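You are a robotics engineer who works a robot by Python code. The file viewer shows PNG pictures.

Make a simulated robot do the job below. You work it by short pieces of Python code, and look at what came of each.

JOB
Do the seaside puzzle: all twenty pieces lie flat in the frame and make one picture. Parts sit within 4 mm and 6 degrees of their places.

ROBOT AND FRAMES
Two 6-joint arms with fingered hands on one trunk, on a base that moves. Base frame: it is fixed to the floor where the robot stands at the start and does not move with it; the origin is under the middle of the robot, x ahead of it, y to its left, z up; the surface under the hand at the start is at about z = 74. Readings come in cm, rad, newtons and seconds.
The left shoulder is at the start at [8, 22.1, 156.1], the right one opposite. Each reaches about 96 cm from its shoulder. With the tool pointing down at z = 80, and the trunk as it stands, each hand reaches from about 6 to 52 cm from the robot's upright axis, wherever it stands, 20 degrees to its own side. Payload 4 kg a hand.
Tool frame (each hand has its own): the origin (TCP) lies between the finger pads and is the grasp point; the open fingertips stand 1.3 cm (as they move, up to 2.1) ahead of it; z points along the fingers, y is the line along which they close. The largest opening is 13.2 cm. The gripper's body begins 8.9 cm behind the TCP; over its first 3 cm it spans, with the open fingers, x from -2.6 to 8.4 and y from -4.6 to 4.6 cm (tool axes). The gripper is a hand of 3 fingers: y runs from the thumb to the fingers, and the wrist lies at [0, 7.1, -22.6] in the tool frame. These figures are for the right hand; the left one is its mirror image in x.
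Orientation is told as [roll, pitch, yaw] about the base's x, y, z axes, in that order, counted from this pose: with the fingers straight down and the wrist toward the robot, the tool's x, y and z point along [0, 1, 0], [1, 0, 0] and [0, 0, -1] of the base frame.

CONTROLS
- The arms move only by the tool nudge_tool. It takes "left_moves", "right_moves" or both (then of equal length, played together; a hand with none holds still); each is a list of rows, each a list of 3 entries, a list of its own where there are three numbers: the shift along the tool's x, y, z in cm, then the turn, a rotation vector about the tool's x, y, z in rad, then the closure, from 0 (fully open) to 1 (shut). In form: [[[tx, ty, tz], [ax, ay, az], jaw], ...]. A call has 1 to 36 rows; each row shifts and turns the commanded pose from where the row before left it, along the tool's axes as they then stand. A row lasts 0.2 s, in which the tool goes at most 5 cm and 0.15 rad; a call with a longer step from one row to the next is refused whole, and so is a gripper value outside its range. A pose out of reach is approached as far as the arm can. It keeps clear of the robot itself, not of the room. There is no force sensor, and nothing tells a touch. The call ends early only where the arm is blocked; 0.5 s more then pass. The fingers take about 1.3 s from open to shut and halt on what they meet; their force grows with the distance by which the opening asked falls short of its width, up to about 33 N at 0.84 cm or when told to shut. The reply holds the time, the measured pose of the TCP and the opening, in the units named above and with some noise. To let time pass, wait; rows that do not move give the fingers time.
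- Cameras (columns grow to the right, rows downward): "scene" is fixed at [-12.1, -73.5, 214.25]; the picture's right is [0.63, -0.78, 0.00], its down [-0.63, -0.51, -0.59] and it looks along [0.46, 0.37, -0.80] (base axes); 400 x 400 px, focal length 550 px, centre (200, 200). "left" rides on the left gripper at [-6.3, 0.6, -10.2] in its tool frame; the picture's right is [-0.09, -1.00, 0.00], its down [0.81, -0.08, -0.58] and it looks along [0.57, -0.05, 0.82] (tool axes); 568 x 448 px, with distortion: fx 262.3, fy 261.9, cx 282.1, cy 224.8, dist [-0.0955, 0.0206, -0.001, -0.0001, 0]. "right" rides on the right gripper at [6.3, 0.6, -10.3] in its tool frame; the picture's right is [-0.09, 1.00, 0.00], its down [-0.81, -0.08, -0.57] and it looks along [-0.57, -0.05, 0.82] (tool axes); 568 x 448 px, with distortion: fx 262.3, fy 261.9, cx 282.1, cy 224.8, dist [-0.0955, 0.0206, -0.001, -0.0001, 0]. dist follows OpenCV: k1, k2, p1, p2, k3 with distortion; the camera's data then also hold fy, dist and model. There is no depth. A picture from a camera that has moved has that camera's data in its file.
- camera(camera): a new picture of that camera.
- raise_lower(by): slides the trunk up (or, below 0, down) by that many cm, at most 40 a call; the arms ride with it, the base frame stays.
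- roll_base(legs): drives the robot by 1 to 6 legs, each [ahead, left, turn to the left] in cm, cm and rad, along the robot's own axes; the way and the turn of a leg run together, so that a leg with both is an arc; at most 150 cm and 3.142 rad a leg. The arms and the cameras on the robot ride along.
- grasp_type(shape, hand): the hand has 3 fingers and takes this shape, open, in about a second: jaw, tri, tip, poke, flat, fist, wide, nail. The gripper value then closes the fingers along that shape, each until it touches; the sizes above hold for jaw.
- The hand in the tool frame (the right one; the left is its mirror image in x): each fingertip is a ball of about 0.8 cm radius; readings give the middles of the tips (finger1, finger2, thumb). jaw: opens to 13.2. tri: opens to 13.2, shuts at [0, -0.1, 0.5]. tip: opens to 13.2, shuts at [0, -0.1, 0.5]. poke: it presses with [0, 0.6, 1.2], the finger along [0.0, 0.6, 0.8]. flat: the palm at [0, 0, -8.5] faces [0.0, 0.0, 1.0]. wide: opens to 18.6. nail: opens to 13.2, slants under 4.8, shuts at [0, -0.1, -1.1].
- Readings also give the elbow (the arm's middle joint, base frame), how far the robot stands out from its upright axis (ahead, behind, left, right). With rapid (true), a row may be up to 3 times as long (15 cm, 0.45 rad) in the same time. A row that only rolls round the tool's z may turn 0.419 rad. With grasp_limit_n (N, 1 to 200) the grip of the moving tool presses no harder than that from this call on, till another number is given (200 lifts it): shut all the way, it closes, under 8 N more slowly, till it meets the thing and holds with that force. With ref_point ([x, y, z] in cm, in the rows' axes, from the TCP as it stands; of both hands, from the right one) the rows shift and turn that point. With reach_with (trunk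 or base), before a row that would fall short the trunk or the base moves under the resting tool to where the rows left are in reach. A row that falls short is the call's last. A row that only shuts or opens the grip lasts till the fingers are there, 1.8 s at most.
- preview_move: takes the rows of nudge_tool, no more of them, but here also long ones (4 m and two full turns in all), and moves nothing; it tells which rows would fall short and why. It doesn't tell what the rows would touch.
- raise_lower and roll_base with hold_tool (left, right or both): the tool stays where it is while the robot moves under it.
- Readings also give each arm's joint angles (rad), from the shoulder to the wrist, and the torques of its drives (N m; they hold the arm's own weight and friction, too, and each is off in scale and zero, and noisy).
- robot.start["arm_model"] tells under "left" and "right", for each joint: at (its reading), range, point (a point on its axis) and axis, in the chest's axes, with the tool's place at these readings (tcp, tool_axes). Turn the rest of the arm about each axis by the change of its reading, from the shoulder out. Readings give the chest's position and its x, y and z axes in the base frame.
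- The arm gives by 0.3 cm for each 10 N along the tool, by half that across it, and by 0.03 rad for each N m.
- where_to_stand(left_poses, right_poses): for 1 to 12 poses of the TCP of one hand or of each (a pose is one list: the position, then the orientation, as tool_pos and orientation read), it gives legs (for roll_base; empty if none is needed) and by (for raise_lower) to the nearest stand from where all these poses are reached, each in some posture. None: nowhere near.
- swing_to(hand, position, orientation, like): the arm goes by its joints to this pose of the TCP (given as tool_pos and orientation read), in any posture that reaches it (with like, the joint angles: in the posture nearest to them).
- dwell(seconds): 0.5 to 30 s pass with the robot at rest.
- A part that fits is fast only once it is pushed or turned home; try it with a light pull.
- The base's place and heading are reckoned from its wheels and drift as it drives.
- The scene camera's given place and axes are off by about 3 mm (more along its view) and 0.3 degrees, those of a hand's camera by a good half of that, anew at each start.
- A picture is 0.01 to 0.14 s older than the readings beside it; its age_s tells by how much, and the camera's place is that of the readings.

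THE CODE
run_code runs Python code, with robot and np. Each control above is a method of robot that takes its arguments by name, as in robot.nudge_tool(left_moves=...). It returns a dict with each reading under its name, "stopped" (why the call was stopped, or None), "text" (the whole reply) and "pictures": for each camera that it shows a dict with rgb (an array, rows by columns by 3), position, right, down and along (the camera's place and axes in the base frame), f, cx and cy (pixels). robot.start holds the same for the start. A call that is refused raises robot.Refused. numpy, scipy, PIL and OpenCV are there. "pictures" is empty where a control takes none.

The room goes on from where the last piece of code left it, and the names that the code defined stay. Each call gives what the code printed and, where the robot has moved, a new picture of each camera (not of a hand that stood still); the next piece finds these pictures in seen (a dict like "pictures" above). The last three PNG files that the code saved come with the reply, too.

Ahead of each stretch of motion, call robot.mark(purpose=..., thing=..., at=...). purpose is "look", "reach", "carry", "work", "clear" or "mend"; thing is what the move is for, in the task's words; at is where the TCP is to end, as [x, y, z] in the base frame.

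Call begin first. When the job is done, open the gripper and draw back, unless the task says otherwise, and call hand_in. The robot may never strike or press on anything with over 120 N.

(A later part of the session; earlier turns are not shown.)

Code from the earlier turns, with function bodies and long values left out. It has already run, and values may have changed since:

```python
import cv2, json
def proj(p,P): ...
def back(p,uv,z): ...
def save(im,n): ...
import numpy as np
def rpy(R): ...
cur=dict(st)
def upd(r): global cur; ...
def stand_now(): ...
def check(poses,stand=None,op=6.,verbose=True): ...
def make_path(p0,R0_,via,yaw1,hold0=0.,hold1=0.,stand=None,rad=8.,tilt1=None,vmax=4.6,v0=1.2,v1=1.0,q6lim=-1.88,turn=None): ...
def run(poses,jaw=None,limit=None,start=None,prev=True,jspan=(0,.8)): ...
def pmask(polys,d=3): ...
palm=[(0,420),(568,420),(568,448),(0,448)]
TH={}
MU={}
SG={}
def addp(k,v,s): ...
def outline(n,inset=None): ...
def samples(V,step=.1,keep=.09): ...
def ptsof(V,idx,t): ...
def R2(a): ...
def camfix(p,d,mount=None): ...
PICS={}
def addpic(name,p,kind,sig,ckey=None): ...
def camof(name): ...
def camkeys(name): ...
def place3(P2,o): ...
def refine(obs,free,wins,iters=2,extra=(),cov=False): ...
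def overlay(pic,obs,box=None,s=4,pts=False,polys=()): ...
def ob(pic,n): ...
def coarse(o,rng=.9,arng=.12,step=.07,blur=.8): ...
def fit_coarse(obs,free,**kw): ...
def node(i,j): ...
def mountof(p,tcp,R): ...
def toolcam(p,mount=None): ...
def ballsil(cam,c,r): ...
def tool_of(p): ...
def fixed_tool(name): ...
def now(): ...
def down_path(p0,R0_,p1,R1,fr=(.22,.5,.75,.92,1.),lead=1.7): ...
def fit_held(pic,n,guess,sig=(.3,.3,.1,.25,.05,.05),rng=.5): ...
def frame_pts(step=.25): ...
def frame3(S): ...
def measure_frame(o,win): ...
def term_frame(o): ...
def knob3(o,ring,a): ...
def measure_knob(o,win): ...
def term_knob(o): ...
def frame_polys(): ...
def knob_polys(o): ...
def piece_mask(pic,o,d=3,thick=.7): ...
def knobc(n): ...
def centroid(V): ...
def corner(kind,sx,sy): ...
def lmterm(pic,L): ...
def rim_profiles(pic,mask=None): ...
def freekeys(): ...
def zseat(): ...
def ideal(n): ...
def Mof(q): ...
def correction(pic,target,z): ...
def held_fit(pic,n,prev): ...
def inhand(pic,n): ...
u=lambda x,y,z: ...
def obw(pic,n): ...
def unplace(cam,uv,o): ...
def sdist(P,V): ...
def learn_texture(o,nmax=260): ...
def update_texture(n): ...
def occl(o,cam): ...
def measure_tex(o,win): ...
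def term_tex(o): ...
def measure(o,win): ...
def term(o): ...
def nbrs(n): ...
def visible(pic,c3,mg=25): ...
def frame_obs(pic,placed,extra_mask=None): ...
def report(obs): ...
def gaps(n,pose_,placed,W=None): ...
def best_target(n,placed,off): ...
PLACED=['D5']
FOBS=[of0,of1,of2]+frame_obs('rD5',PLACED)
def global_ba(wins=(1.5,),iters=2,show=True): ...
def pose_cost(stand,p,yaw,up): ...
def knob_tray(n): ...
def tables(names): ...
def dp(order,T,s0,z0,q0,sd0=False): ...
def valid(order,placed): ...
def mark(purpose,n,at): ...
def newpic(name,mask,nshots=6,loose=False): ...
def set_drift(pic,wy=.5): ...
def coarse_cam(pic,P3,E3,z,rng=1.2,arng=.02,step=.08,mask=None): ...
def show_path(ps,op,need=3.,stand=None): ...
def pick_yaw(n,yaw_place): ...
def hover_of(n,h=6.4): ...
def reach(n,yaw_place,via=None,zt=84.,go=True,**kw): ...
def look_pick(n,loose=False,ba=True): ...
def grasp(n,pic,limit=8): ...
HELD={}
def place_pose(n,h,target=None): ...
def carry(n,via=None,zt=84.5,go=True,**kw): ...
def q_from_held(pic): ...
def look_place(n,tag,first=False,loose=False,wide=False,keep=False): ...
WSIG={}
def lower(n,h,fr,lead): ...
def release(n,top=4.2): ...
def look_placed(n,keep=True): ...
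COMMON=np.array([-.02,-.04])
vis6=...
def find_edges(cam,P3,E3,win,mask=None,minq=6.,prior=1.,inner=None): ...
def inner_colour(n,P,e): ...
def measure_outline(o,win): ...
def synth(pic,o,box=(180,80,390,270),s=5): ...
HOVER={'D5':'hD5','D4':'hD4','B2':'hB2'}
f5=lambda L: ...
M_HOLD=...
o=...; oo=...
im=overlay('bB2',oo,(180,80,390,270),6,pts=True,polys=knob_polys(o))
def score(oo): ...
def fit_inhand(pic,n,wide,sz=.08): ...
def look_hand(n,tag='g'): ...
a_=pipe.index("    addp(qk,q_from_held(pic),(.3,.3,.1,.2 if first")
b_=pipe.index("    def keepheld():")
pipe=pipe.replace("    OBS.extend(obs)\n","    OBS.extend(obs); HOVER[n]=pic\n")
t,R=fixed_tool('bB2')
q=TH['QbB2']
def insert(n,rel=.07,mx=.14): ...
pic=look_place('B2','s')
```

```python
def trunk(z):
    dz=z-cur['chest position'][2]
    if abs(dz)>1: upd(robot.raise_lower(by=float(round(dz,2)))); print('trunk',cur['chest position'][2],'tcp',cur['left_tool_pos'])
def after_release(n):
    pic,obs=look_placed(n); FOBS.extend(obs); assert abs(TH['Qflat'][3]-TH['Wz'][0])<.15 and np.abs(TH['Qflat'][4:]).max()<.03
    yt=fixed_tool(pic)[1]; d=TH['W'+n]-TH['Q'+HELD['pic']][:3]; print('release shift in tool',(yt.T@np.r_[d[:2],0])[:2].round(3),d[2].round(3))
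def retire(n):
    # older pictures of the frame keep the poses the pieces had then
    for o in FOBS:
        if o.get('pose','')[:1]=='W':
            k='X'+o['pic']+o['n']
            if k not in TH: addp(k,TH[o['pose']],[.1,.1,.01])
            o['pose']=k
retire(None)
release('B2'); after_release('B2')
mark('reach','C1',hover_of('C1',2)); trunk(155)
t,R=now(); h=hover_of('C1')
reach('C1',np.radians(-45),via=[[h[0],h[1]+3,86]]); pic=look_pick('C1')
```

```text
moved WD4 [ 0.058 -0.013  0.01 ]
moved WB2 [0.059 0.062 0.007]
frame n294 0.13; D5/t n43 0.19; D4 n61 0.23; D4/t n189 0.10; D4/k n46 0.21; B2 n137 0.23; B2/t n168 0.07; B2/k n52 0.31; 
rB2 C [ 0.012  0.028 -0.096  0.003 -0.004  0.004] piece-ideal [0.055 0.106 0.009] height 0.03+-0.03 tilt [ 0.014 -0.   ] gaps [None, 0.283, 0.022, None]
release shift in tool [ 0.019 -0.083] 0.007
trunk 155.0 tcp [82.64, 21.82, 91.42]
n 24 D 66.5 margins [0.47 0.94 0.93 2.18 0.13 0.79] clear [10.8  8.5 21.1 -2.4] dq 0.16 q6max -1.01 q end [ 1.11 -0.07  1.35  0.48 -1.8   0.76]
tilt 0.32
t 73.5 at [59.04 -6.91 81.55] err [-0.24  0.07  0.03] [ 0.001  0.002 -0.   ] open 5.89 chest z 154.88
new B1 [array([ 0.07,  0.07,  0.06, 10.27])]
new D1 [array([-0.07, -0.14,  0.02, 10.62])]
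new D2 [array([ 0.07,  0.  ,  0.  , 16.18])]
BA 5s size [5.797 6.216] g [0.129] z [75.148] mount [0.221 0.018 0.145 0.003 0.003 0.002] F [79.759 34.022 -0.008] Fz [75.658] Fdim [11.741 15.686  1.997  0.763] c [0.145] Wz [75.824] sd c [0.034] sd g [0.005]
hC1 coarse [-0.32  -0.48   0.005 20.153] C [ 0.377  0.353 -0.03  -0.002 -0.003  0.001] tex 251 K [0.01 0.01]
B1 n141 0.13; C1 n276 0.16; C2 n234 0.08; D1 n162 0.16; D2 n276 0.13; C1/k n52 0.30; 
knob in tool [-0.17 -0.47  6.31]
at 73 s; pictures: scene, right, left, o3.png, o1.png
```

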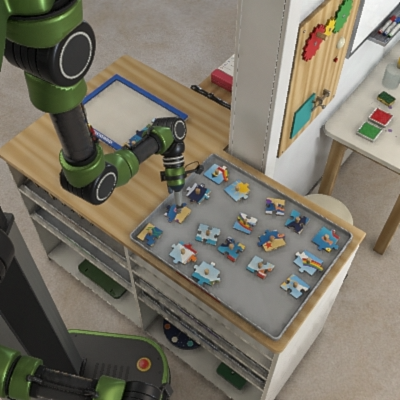

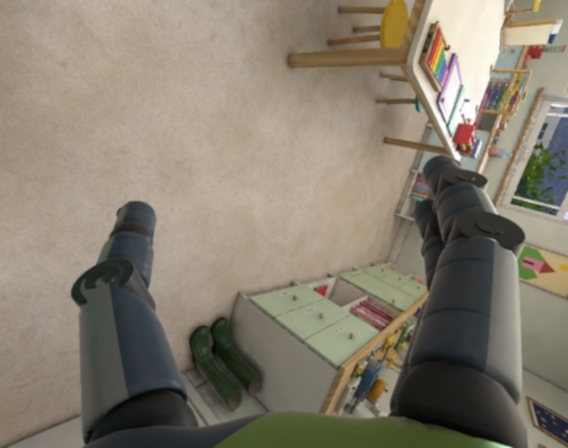

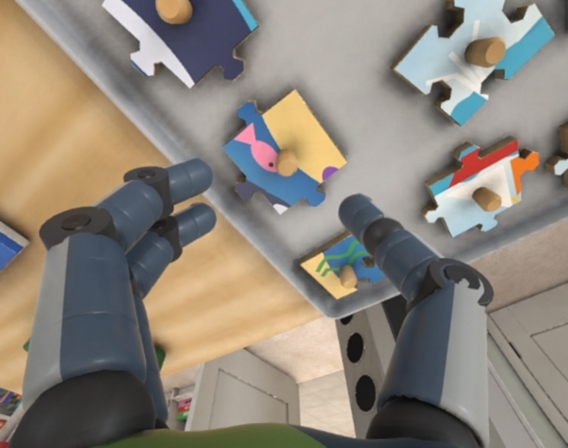

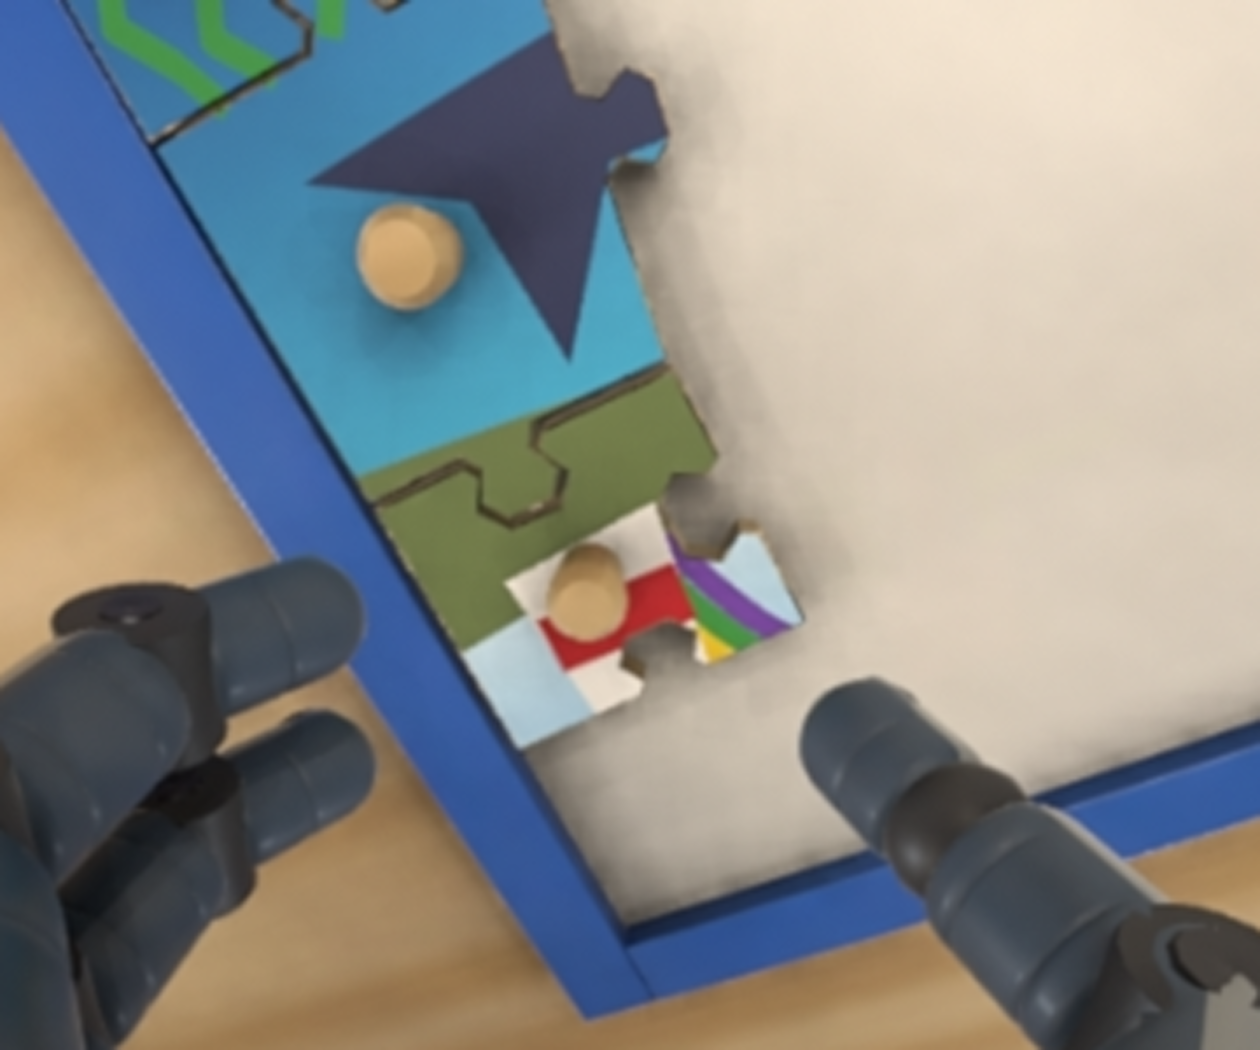

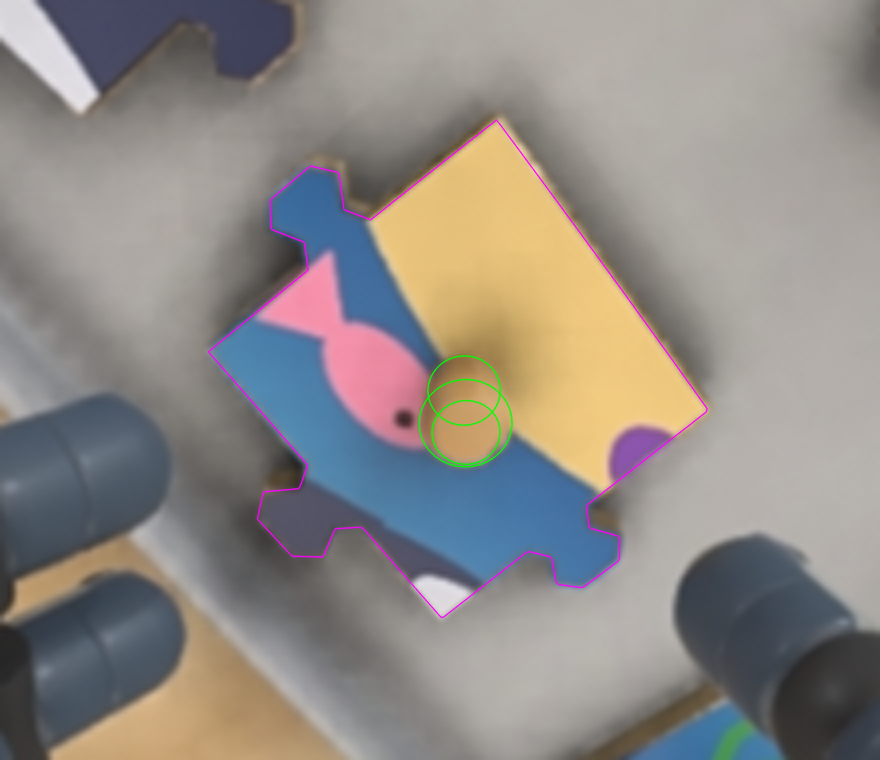

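```python
_gba=global_ba
def global_ba(**kw):
    retire(None); F0=TH['F'].copy(); D0=TH['Fdim'][:2].copy(); old={n:TH['W'+n].copy() for n in PLACED}
    _gba(**kw)
    for n,w in old.items():
        l=(w[:2]-F0[:2])@R2(F0[2])/D0*TH['Fdim'][:2]; TH['W'+n][:]=np.r_[R2(TH['F'][2])@l+TH['F'][:2],w[2]+TH['F'][2]-F0[2]]; MU['W'+n]=TH['W'+n].copy()
        WSIG['W'+n]=np.maximum(WSIG.get('W'+n,0),[.04,.04,.004])
for n in PLACED: WSIG['W'+n]=[.08,.08,.008]
def carry(n,via=None,zt=84.5,go=True,sink=None,**kw):
    t,R=now(); h,Rh=place_pose(n,2.8); dz=0 if sink is None else cur['chest position'][2]-sink; h2=h+[0,0,dz]
    if via is None: via=[[t[0],t[1],max(zt,t[2])]]+([[h[0],h[1],zt]] if dz<4 else [])
    ps=make_path(t,R,list(via)+[h2],rpy(Rh)[2],hold0=max(0,79.5-t[2]),hold1=1. if dz<4 else 0,**kw); show_path(ps,1.5); print('tilt %.2f'%make_path.tilt)
    if dz:
        s=stand_now(); s[3]=sink; show_path([(h,Rh),(h,Rh)],1.5,stand=s)
    if go:
        mark('carry',n,h-[0,0,2.8]); run(ps,start=(t,R))
        if dz: trunk(sink)
    return ps
grasp('C1',pic)
carry('C1',sink=145); pic=look_place('C1','a',first=True,keep=True)
```

```text
n 5 D 64.3 margins [0.76 1.09 1.12 2.38 0.24 2.25] clear [17.3 21.  16.7  2.2] dq 0.05 q6max -1.66 q end [ 1.09 -0.02  1.15  0.48 -1.66  0.71]
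t 76.9 grip 0.55 [[-1.16, 1.06, 0.51], [1.22, 0.98, 0.57], [0.07, -1.03, 0.28]] torques 5.59 6.74
  held fits [(221, -0.13), (221, -0.13), (221, -0.13), (220, -0.13), (219, -0.12), (218, -0.12)]
C1 n163 0.13; C1/t n76 0.12; C1/k n51 0.23; 
inhand [ 0.139  0.366  1.976  0.016 -0.002  0.764]
n 16 D 67.2 margins [0.3  0.97 0.92 2.19 0.13 1.72] clear [ 3.2 18.1 18.3 -1.5] dq 0.16 q6max -1.59 q end [ 1.57  0.44  0.95 -0.67 -1.59 -1.28]
tilt 0.30
n 2 D 67.4 margins [0.29 1.6  0.91 2.2  0.42 1.71] clear [ 6.2 21.7 20.3 13.4] dq 0.00 q6max -1.59 q end [ 1.57  0.45  0.94 -0.66 -1.59 -1.29]
t 80.7 at [70.48 27.91 90.61] err [0.04 0.07 0.05] [0.001 0.004 0.001] open 0.37 chest z 154.91
trunk 144.94 tcp [70.44, 27.84, 80.74]
  held fits [(197, -0.01), (196, -0.01), (196, -0.01), (196, -0.01), (195, -0.01), (195, -0.0)]
C1 n172 0.20; C1/t n65 0.11; C1/k n47 0.22; frame n605 0.11; D5 n12 0.42; D5/t n256 0.13; D5/k n52 0.34; D4 n11 0.58; D4/t n216 0.07; D4/k n54 0.24; B2 n39 0.11; B2/t n129 0.08; B2/k n55 0.52; 
aC1 coarse [ 0.08   0.32   0.005 10.632]  C [ 0.223  0.013 -0.069  0.     0.    -0.   ] sd [0.004 0.008 0.01  0.   ] inhand [ 0.103  0.474  1.987  0.01  -0.002  0.698]
  off target [-0.078 -0.447 -0.06 ] height 3.13 tilt [ 0.015 -0.001] target-ideal [-0.108 -0.051 -0.005] gaps now [None, -0.37, -0.139, None] at target [None, 0.089, 0.09, None]
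at 82 s; pictures: scene, right, left, o1.png, o2.png
```

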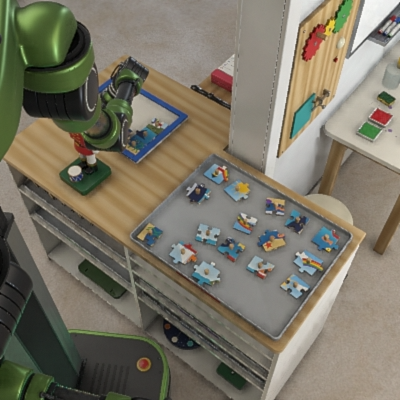

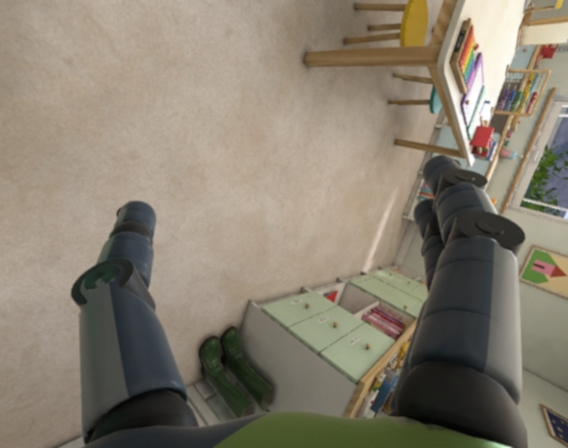

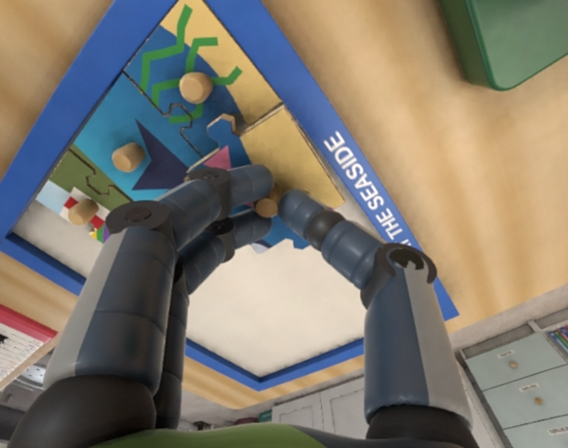

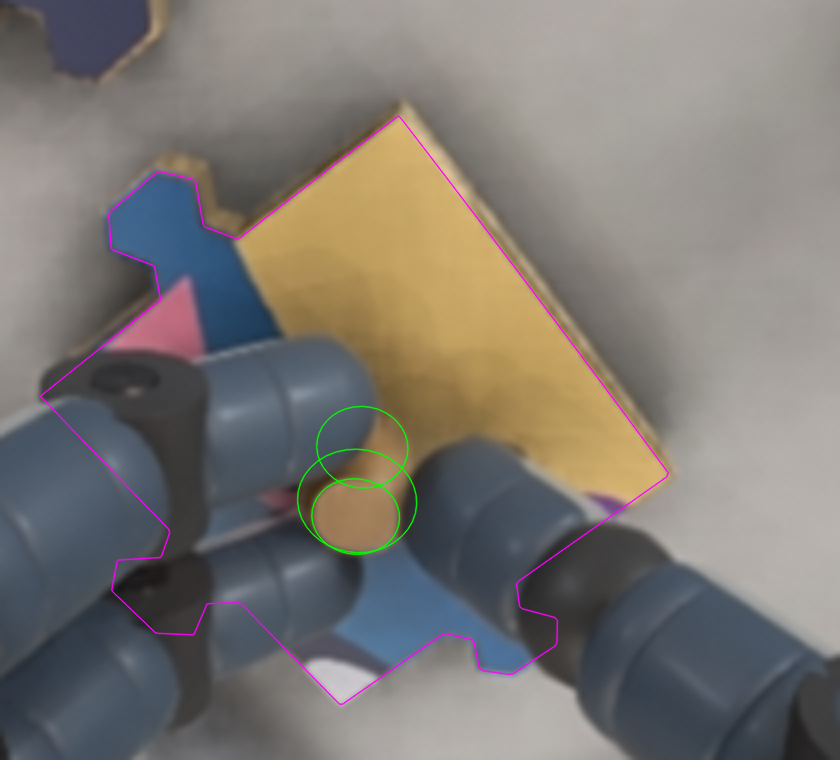

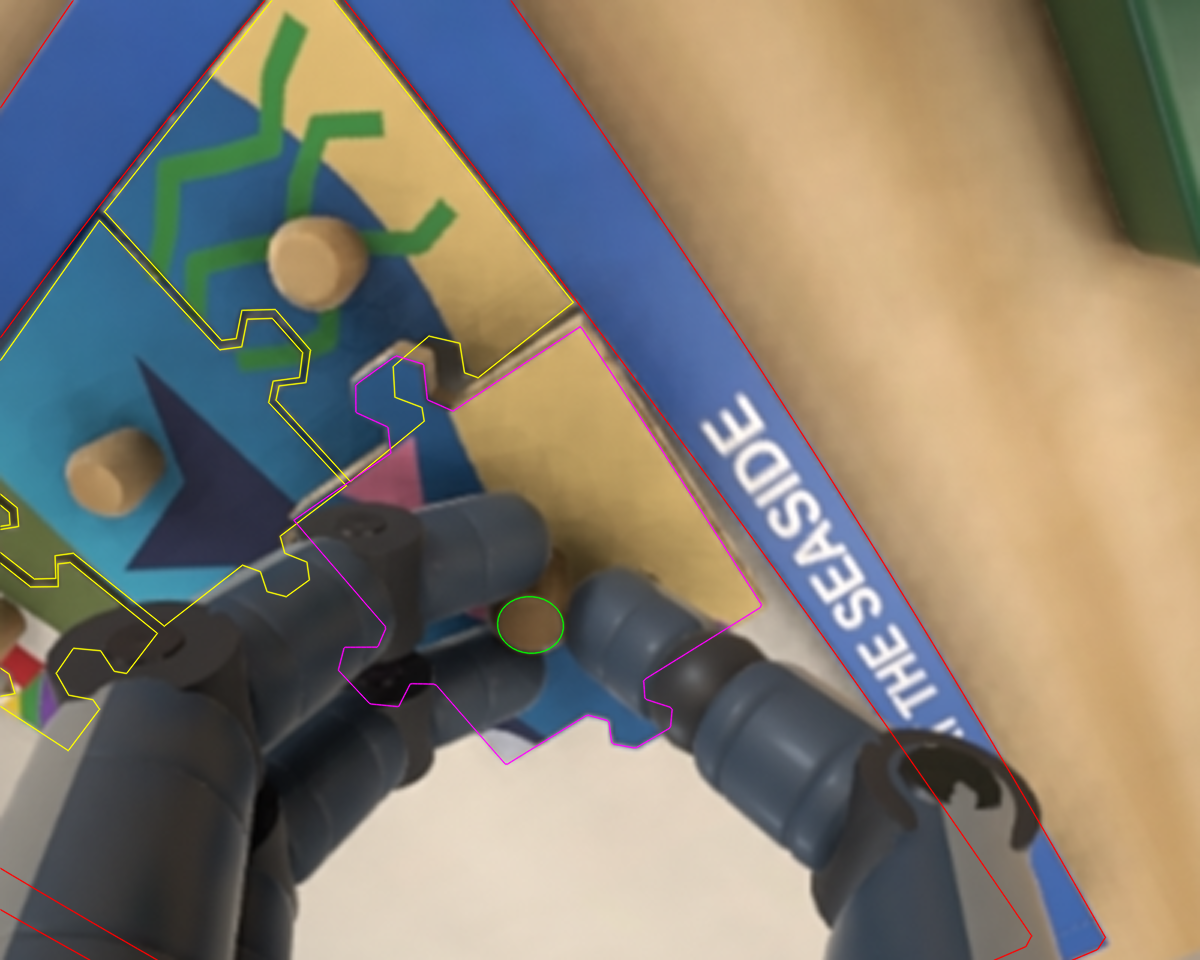

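```python
lower('C1',.92,(.3,.62,.87,1.),1.7); pic=look_place('C1','b')
```

```text
n 4 D 68.9 margins [0.29 1.61 0.78 2.19 0.41 1.76] clear [ 6.2 21.4 18.4 13.4] dq 0.06 q6max -1.56 q end [ 1.58  0.5   0.81 -0.66 -1.56 -1.19]
t 83.6 at [70.4  28.28 78.5 ] err [ 0.04  0.02 -0.3 ] [-0.    -0.001 -0.009] open 0.39 chest z 144.95
  torques 15.26 6.85
  held fits [(188, 0.03), (188, 0.04), (187, 0.03)]
C1 n172 0.20; C1/t n63 0.08; C1/k n47 0.30; frame n465 0.12; D5/t n232 0.12; D5/k n55 0.45; D4 n23 0.63; D4/t n220 0.08; D4/k n53 0.32; B2 n94 0.35; B2/t n158 0.07; B2/k n56 0.53; 
bC1 coarse [ 0.     0.     0.005 11.542]  C [ 0.256 -0.057 -0.002  0.002  0.002  0.001] sd [0.004 0.007 0.008 0.   ] inhand [0.079 0.465 1.953 0.006 0.008 0.706]
  off target [-0.115 -0.028  0.002] height 0.79 tilt [-0.002  0.01 ] target-ideal [-0.107 -0.061 -0.005] gaps now [None, 0.064, -0.018, None] at target [None, 0.09, 0.091, None]
at 84 s; pictures: scene, left, o2.png
```

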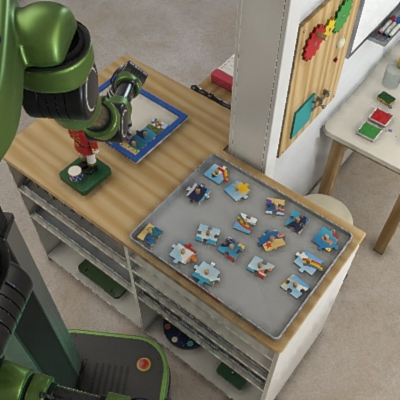

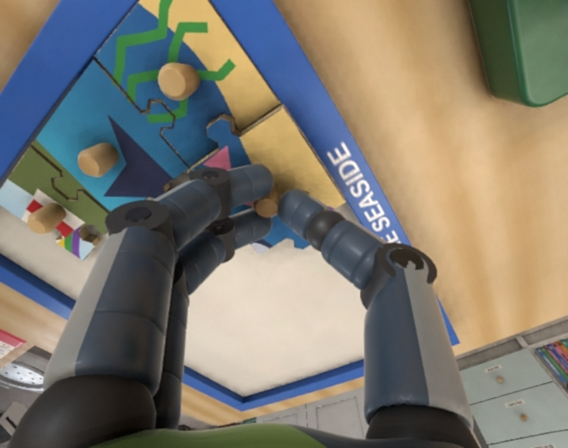

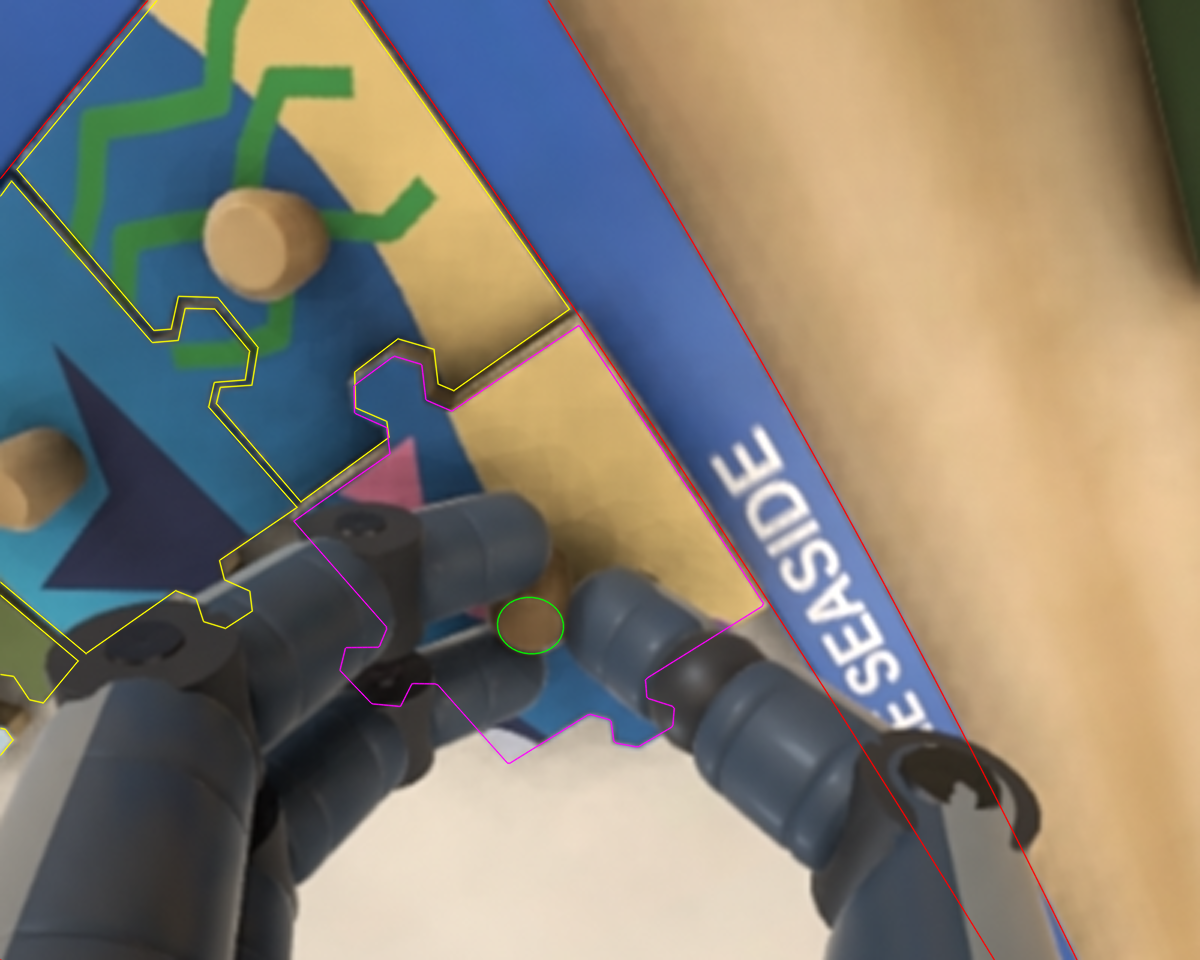

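```python
insert('C1',rel=.09,mx=.16); pic=look_place('C1','s'); print((TH['Q'+pic][:3]-ideal('C1')).round(3))
```

```text
n 5 D 69.4 margins [0.28 1.64 0.73 2.21 0.47 1.81] clear [ 5.9 21.8 17.4 14. ] dq 0.02 q6max -1.51 q end [ 1.58  0.51  0.76 -0.65 -1.51 -1.16]
  torques before 15.26 6.85
t 84.9 at [70.71 28.23 77.77] err [ 0.23 -0.06 -0.03] [-0.002  0.005 -0.005] open 0.4 chest z 144.95
  torques 16.31 7.59 aimed at ideal+ [ 0.048 -0.099  0.   ]
  held fits [(196, 0.01), (196, 0.01), (195, 0.01)]
moved WD5 [ 0.074  0.024 -0.019]
moved WD4 [ 0.102 -0.045 -0.008]
C1 n174 0.15; C1/t n67 0.08; C1/k n47 0.26; frame n489 0.13; D5/t n222 0.14; D5/k n54 0.51; D4 n19 0.51; D4/t n209 0.14; D4/k n53 0.29; B2 n93 0.43; B2/t n157 0.08; B2/k n55 0.73; 
sC1 coarse [ 0.32   0.08   0.005 10.665]  C [ 0.054 -0.123 -0.043 -0.001  0.002 -0.002] sd [0.003 0.007 0.007 0.   ] inhand [0.078 0.467 1.944 0.011 0.002 0.695]
  off target [ 0.091 -0.067 -0.012] height 0.08 tilt [ 0.001 -0.003] target-ideal [-0.021 -0.044 -0.003] gaps now [None, 0.054, 0.244, None] at target [None, 0.118, 0.184, None]
[ 0.07  -0.111 -0.015]
at 85 s; pictures: scene, left, o2.png
```

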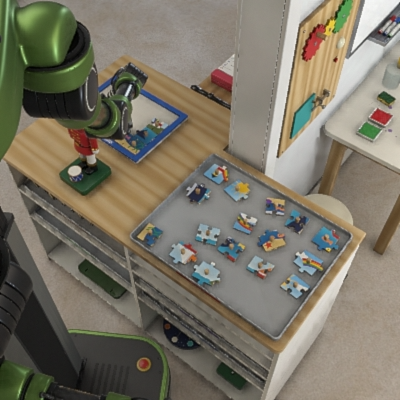

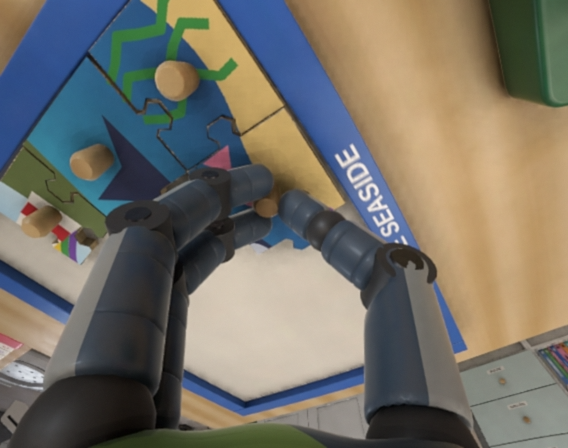

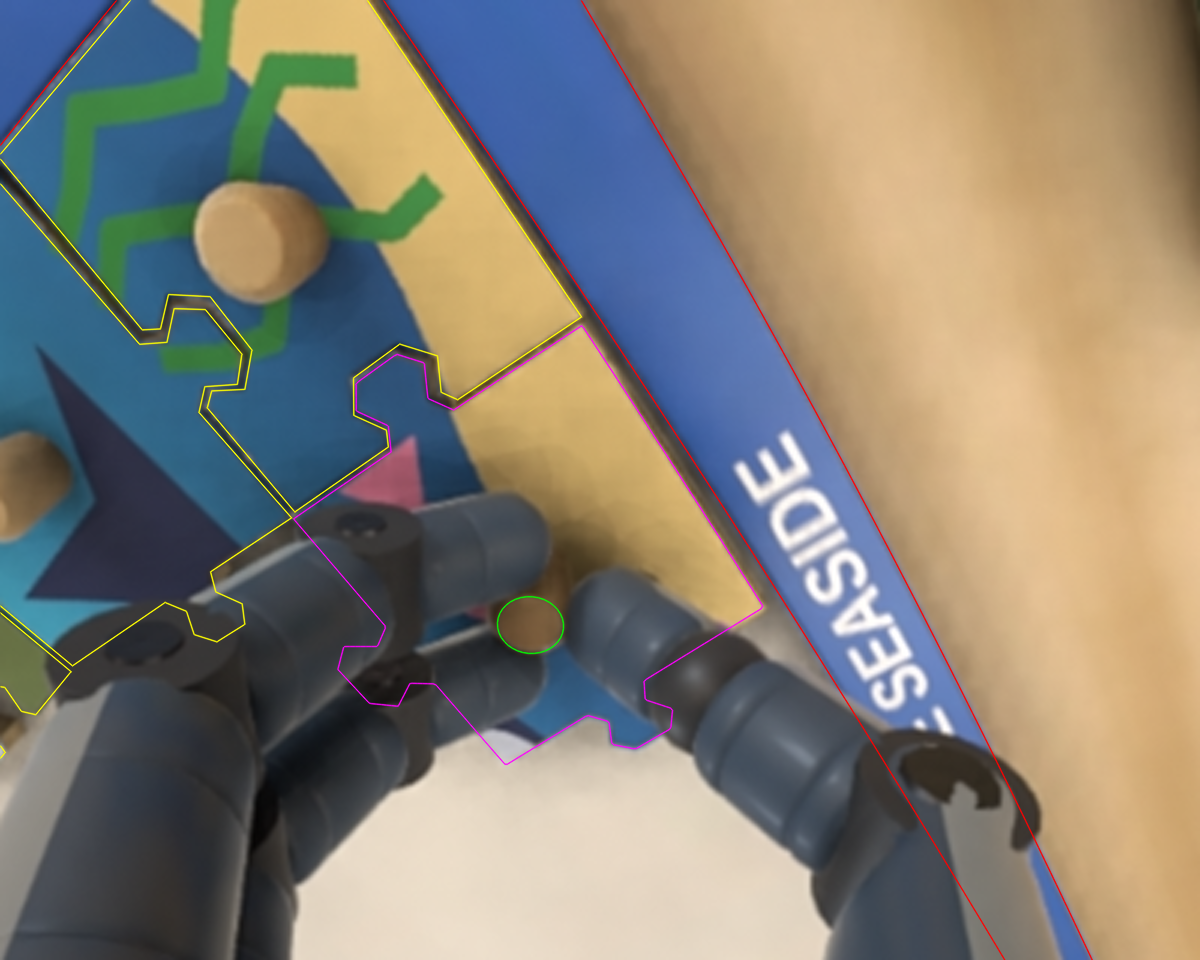

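```python
def after_release(n):
    pic,obs=look_placed(n); FOBS.extend(obs); retire(None); assert abs(TH['Qflat'][3]-TH['Wz'][0])<.15 and np.abs(TH['Qflat'][4:]).max()<.03
    yt=fixed_tool(pic)[1]; d=TH['W'+n]-TH['Q'+HELD['pic']][:3]; print('release shift in tool',(yt.T@np.r_[d[:2],0])[:2].round(3),d[2].round(3))
    print({m:(TH['W'+m]-ideal(m)).round(3).tolist() for m in PLACED})
def look_a(n,**kw):
    pic=look_place(n,'a',first=True,keep=True,**kw); retire(None); return pic
retire(None)
release('C1'); after_release('C1')
reach('A1',np.radians(105)); pic=look_pick('A1')
```

```text
moved WD5 [ 0.034  0.008 -0.002]
moved WD4 [ 0.046 -0.02  -0.005]
moved WB2 [ 0.036 -0.029  0.004]
moved WC1 [0.021 0.151 0.   ]
frame n578 0.09; D5/t n242 0.10; D5/k n54 0.31; D4 n10 0.66; D4/t n177 0.09; D4/k n53 0.19; B2 n20 0.08; B2/t n73 0.11; C1 n151 0.29; C1/t n246 0.08; C1/k n51 0.34; 
rC1 C [ 0.099  0.007 -0.084  0.003  0.     0.001] piece-ideal [ 0.091  0.04  -0.014] height 0.01+-0.03 tilt [ 0.    -0.003] gaps [None, 0.057, 0.264, None]
release shift in tool [ 0.128 -0.082] 0.0
{'D5': [-0.022, -0.051, -0.011], 'D4': [0.053, -0.023, 0.007], 'B2': [0.047, 0.083, 0.01], 'C1': [0.091, 0.04, -0.014]}
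n 11 D 65.9 margins [0.3  1.43 1.02 2.2  0.18 1.68] clear [ 6.7  4.2 21.1  9.3] dq 0.10 q6max -1.69 q end [ 0.83  0.37  1.1  -0.64 -1.76 -1.17]
tilt 0.00
t 89.8 at [78.74 -7.27 81.21] err [-0.21 -0.06 -0.34] [-0.001  0.002 -0.001] open 5.98 chest z 144.94
BA 4s size [5.794 6.211] g [0.131] z [75.168] mount [0.226 0.018 0.155 0.003 0.002 0.003] F [79.768 34.019 -0.008] Fz [75.668] Fdim [11.737 15.669  1.998  0.764] c [0.145] Wz [75.842] sd c [0.034] sd g [0.005]
hA1 coarse [-0.16  -0.24  -0.005 23.868] C [ 0.285  0.216 -0.105 -0.001  0.     0.001] tex 260 K [-0.02 -0.03]
A1 n266 0.15; A2 n262 0.13; A1/k n53 0.31; 
knob in tool [-0.01  0.08  6.03]
at 90 s; pictures: scene, left, o3.png, o1.png
```

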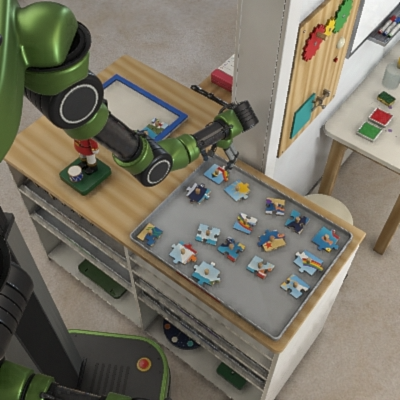

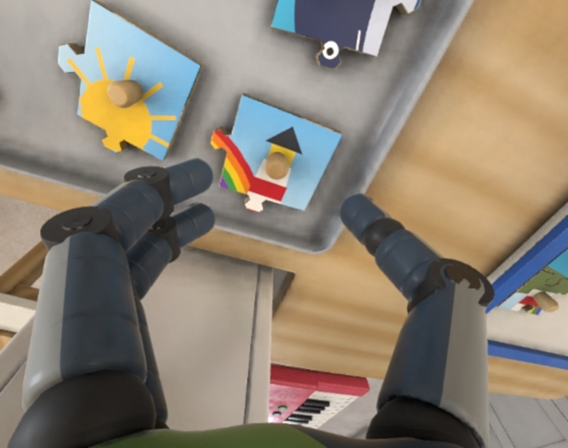

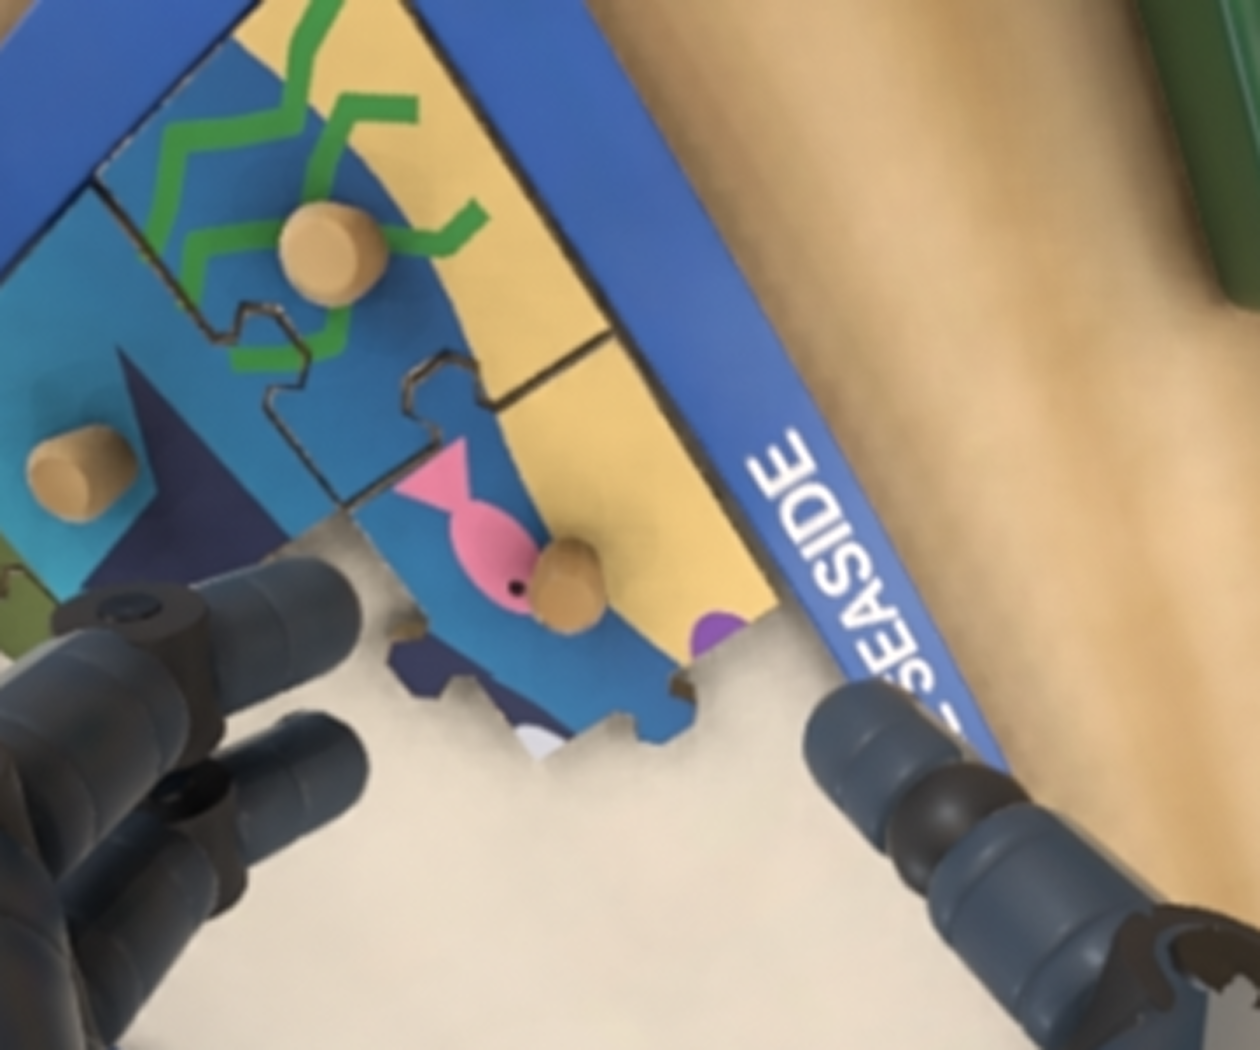

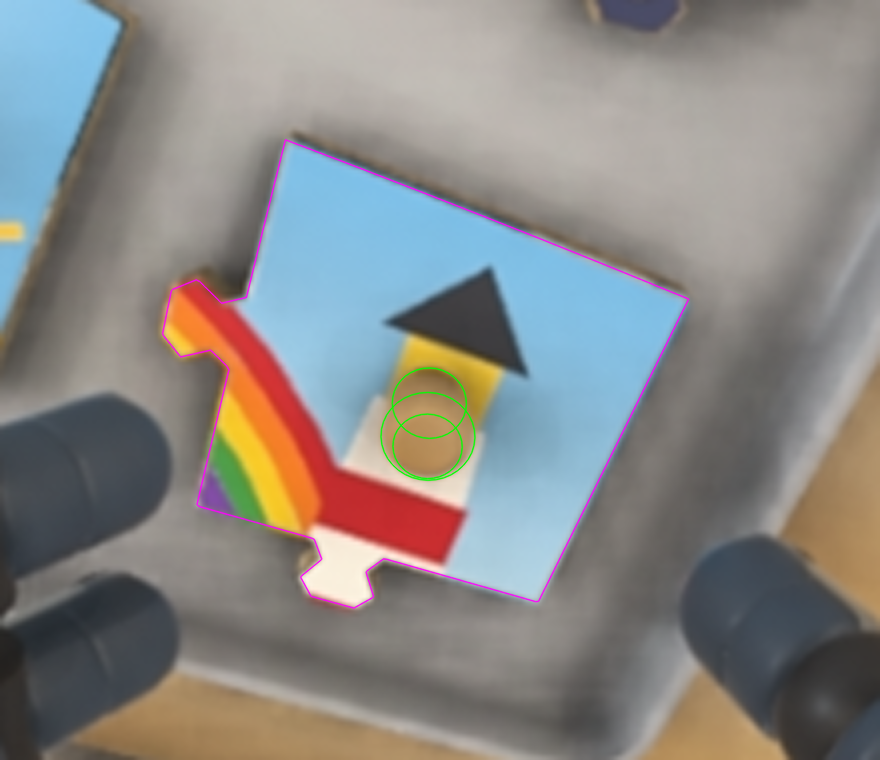

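```python
print('wall foot',back(camof(pic),[[272,268],[205,255]],74.1).round(1))
grasp('A1',pic)
t,R=now()
for via in ([[t[0],t[1],84.5]],[[t[0],t[1],83],[75,6,90]],[[t[0],t[1],83],[74,10,92]]):
    try: carry('A1',via=via,sink=125,go=False)
    except AssertionError as e: print('no',e)
```

```text
wall foot [[ 89.2  -4.2  74.1]
 [ 89.7 -10.2  74.1]]
n 5 D 67.7 margins [1.04 1.52 0.88 2.23 0.27 1.86] clear [23.9  4.2 16.8  9.7] dq 0.05 q6max -1.64 q end [ 0.83  0.4   0.92 -0.63 -1.64 -1.08]
t 93.4 grip 0.47 [[-1.2, 0.98, 0.43], [1.26, 0.68, 0.48], [0.02, -1.17, 0.41]] torques 13.75 7.29
  held fits [(222, -0.11), (221, -0.1), (221, -0.11), (221, -0.11), (221, -0.11), (220, -0.11)]
A1 n159 0.20; A1/t n91 0.14; A1/k n49 0.33; 
inhand [ 0.05   0.18   1.959 -0.003  0.018 -1.867]
n 27 D 67.8 margins [0.32 1.28 0.87 2.16 0.14 1.53] clear [ 8.4  4.7 18.3  6.2] dq 0.17 q6max -1.68 q end [ 1.55  0.81  0.9   0.7  -1.85  1.47]
tilt 0.66
n 2 D 67.5 margins [0.32 1.37 0.9  2.15 0.16 1.53] clear [ 3.  14.6 16.7 19.3] dq 0.00 q6max -1.84 q end [ 1.55  0.79  0.93  0.71 -1.84  1.47]
n 27 D 67.8 margins [0.32 1.15 0.76 2.16 0.14 1.53] clear [ 7.9  4.7 18.3  4. ] dq 0.18 q6max -1.68 q end [ 1.55  0.81  0.9   0.7  -1.85  1.47]
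tilt 0.70
n 2 D 67.5 margins [0.32 1.37 0.9  2.15 0.16 1.53] clear [ 3.  14.6 16.7 19.3] dq 0.00 q6max -1.84 q end [ 1.55  0.79  0.93  0.71 -1.84  1.47]
n 28 D 67.8 margins [0.31 1.13 0.71 2.16 0.13 1.53] clear [ 7.6  4.6 18.3  3.3] dq 0.18 q6max -1.68 q end [ 1.55  0.81  0.9   0.7  -1.85  1.47]
tilt 0.70
n 2 D 67.5 margins [0.32 1.37 0.9  2.15 0.16 1.53] clear [ 3.  14.6 16.7 19.3] dq 0.00 q6max -1.84 q end [ 1.55  0.79  0.93  0.71 -1.84  1.47]
at 93 s; pictures: scene, left, o1.png
```

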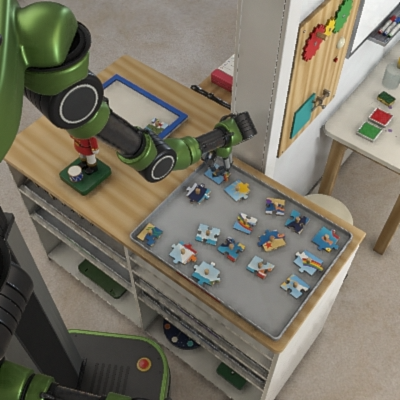

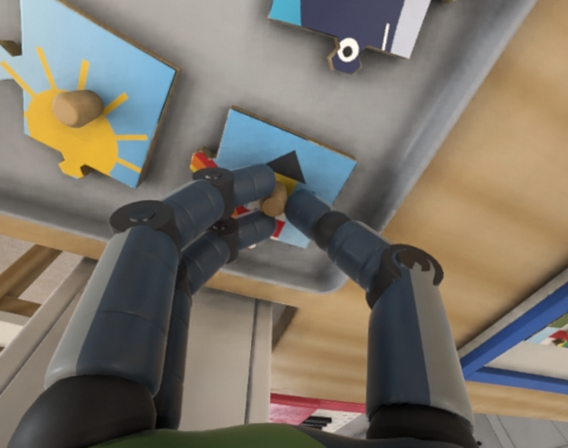

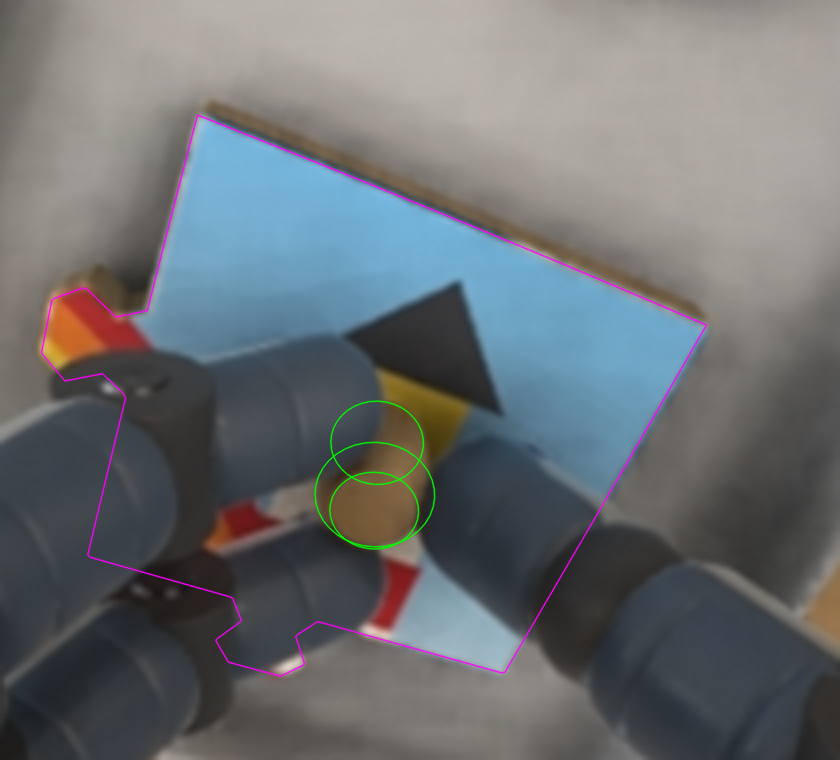

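```python
def probe(n,zs,dys=(0,)):
    for dy in dys:
        for z in zs:
            s=stand_now(); s[3]=z; s[1]+=dy; print('dy',dy,'z',z,end=' ')
            check([place_pose(n,h) for h in (3,0)],s,op=1.5)
probe('A1',(122,125,128,131),(0,-4))
```

```text
dy 0 z 122 n 2 D 67.4 margins [0.32 1.36 0.9  2.14 0.1  1.48] clear [ 2.3 14.6 13.7 19.3] dq 0.07 q6max -1.85 q end [ 1.55  0.79  0.94  0.71 -1.85  1.47]
dy 0 z 125 n 2 D 68.4 margins [0.32 1.37 0.82 2.15 0.16 1.53] clear [ 3.  14.6 16.3 19.3] dq 0.08 q6max -1.78 q end [ 1.55  0.79  0.85  0.7  -1.78  1.41]
dy 0 z 128 n 2 D 69.6 margins [0.32 1.36 0.71 2.17 0.23 1.59] clear [ 4.  14.6 17.4 19.3] dq 0.11 q6max -1.71 q end [ 1.55  0.8   0.74  0.69 -1.71  1.35]
dy 0 z 131 n 2 D 70.8 margins [0.32 1.33 0.56 2.18 0.3  1.65] clear [ 5.1 14.6 17.4 19.5] dq 0.15 q6max -1.61 q end [ 1.55  0.84  0.59  0.68 -1.61  1.28]
dy -4 z 122 n 2 D 69.5 margins [0.26 1.27 0.72 2.16 0.13 1.57] clear [ 4.5 14.6 16.2 20.7] dq 0.08 q6max -1.81 q end [ 1.6   0.89  0.76  0.69 -1.81  1.37]
dy -4 z 125 n 2 D 70.4 margins [0.26 1.26 0.61 2.17 0.19 1.63] clear [ 5.4 14.6 17.4 20.7] dq 0.11 q6max -1.74 q end [ 1.6   0.9   0.64  0.68 -1.74  1.31]
dy -4 z 128 n 2 D 71.6 margins [0.26 1.21 0.43 2.18 0.27 1.69] clear [ 6.6 14.6 17.4 20.8] dq 0.18 q6max -1.63 q end [ 1.6   0.95  0.46  0.67 -1.63  1.22]
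dy -4 z 131 no ik at [88.  21.2 77.9]
at 93 s; pictures: none, as the robot has not moved
```

```python
t,R=now()
carry('A1',via=[[t[0]-.5,t[1],85]],sink=128.5); pic=look_a('A1')
```

```text
n 27 D 69.0 margins [0.32 1.27 0.76 2.18 0.14 1.6 ] clear [ 8.4  4.8 18.3  6.1] dq 0.17 q6max -1.68 q end [ 1.55  0.81  0.8   0.69 -1.77  1.4 ]
tilt 0.62
n 2 D 68.7 margins [0.32 1.37 0.8  2.17 0.24 1.6 ] clear [ 4.2 14.6 19.7 19.3] dq 0.00 q6max -1.76 q end [ 1.55  0.79  0.83  0.69 -1.76  1.4 ]
t 99.4 at [88.14 21.49 97.12] err [ 0.19  0.3  -0.  ] [-0.     0.    -0.008] open 0.43 chest z 145.17
trunk 128.55 tcp [88.03, 21.37, 80.42]
  held fits [(196, -0.05), (196, -0.05), (196, -0.05), (195, -0.04), (194, -0.04), (189, -0.05)]
moved WD4 [ 0.123  0.015 -0.003]
moved WB2 [ 0.138 -0.011  0.002]
A1 n154 0.27; A1/t n96 0.15; A1/k n48 0.32; frame n252 0.21; D4/t n106 0.10; D4/k n53 0.15; B2/t n43 0.07; 
aA1 coarse [-0.08   0.24   0.005  6.393]  C [ 0.468  0.067  0.048 -0.004 -0.002  0.001] sd [0.007 0.02  0.035 0.001] inhand [ 0.037  0.176  2.02  -0.01  -0.014 -1.875]
  off target [ 0.067 -0.055 -0.018] height 2.73 tilt [-0.011 -0.018] target-ideal [0.146 0.06  0.001] gaps now [-0.056, 0.166, 0.068, None] at target [0.066, 0.266, 0.054, None]
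at 102 s; pictures: scene, right, left, o2.png
```

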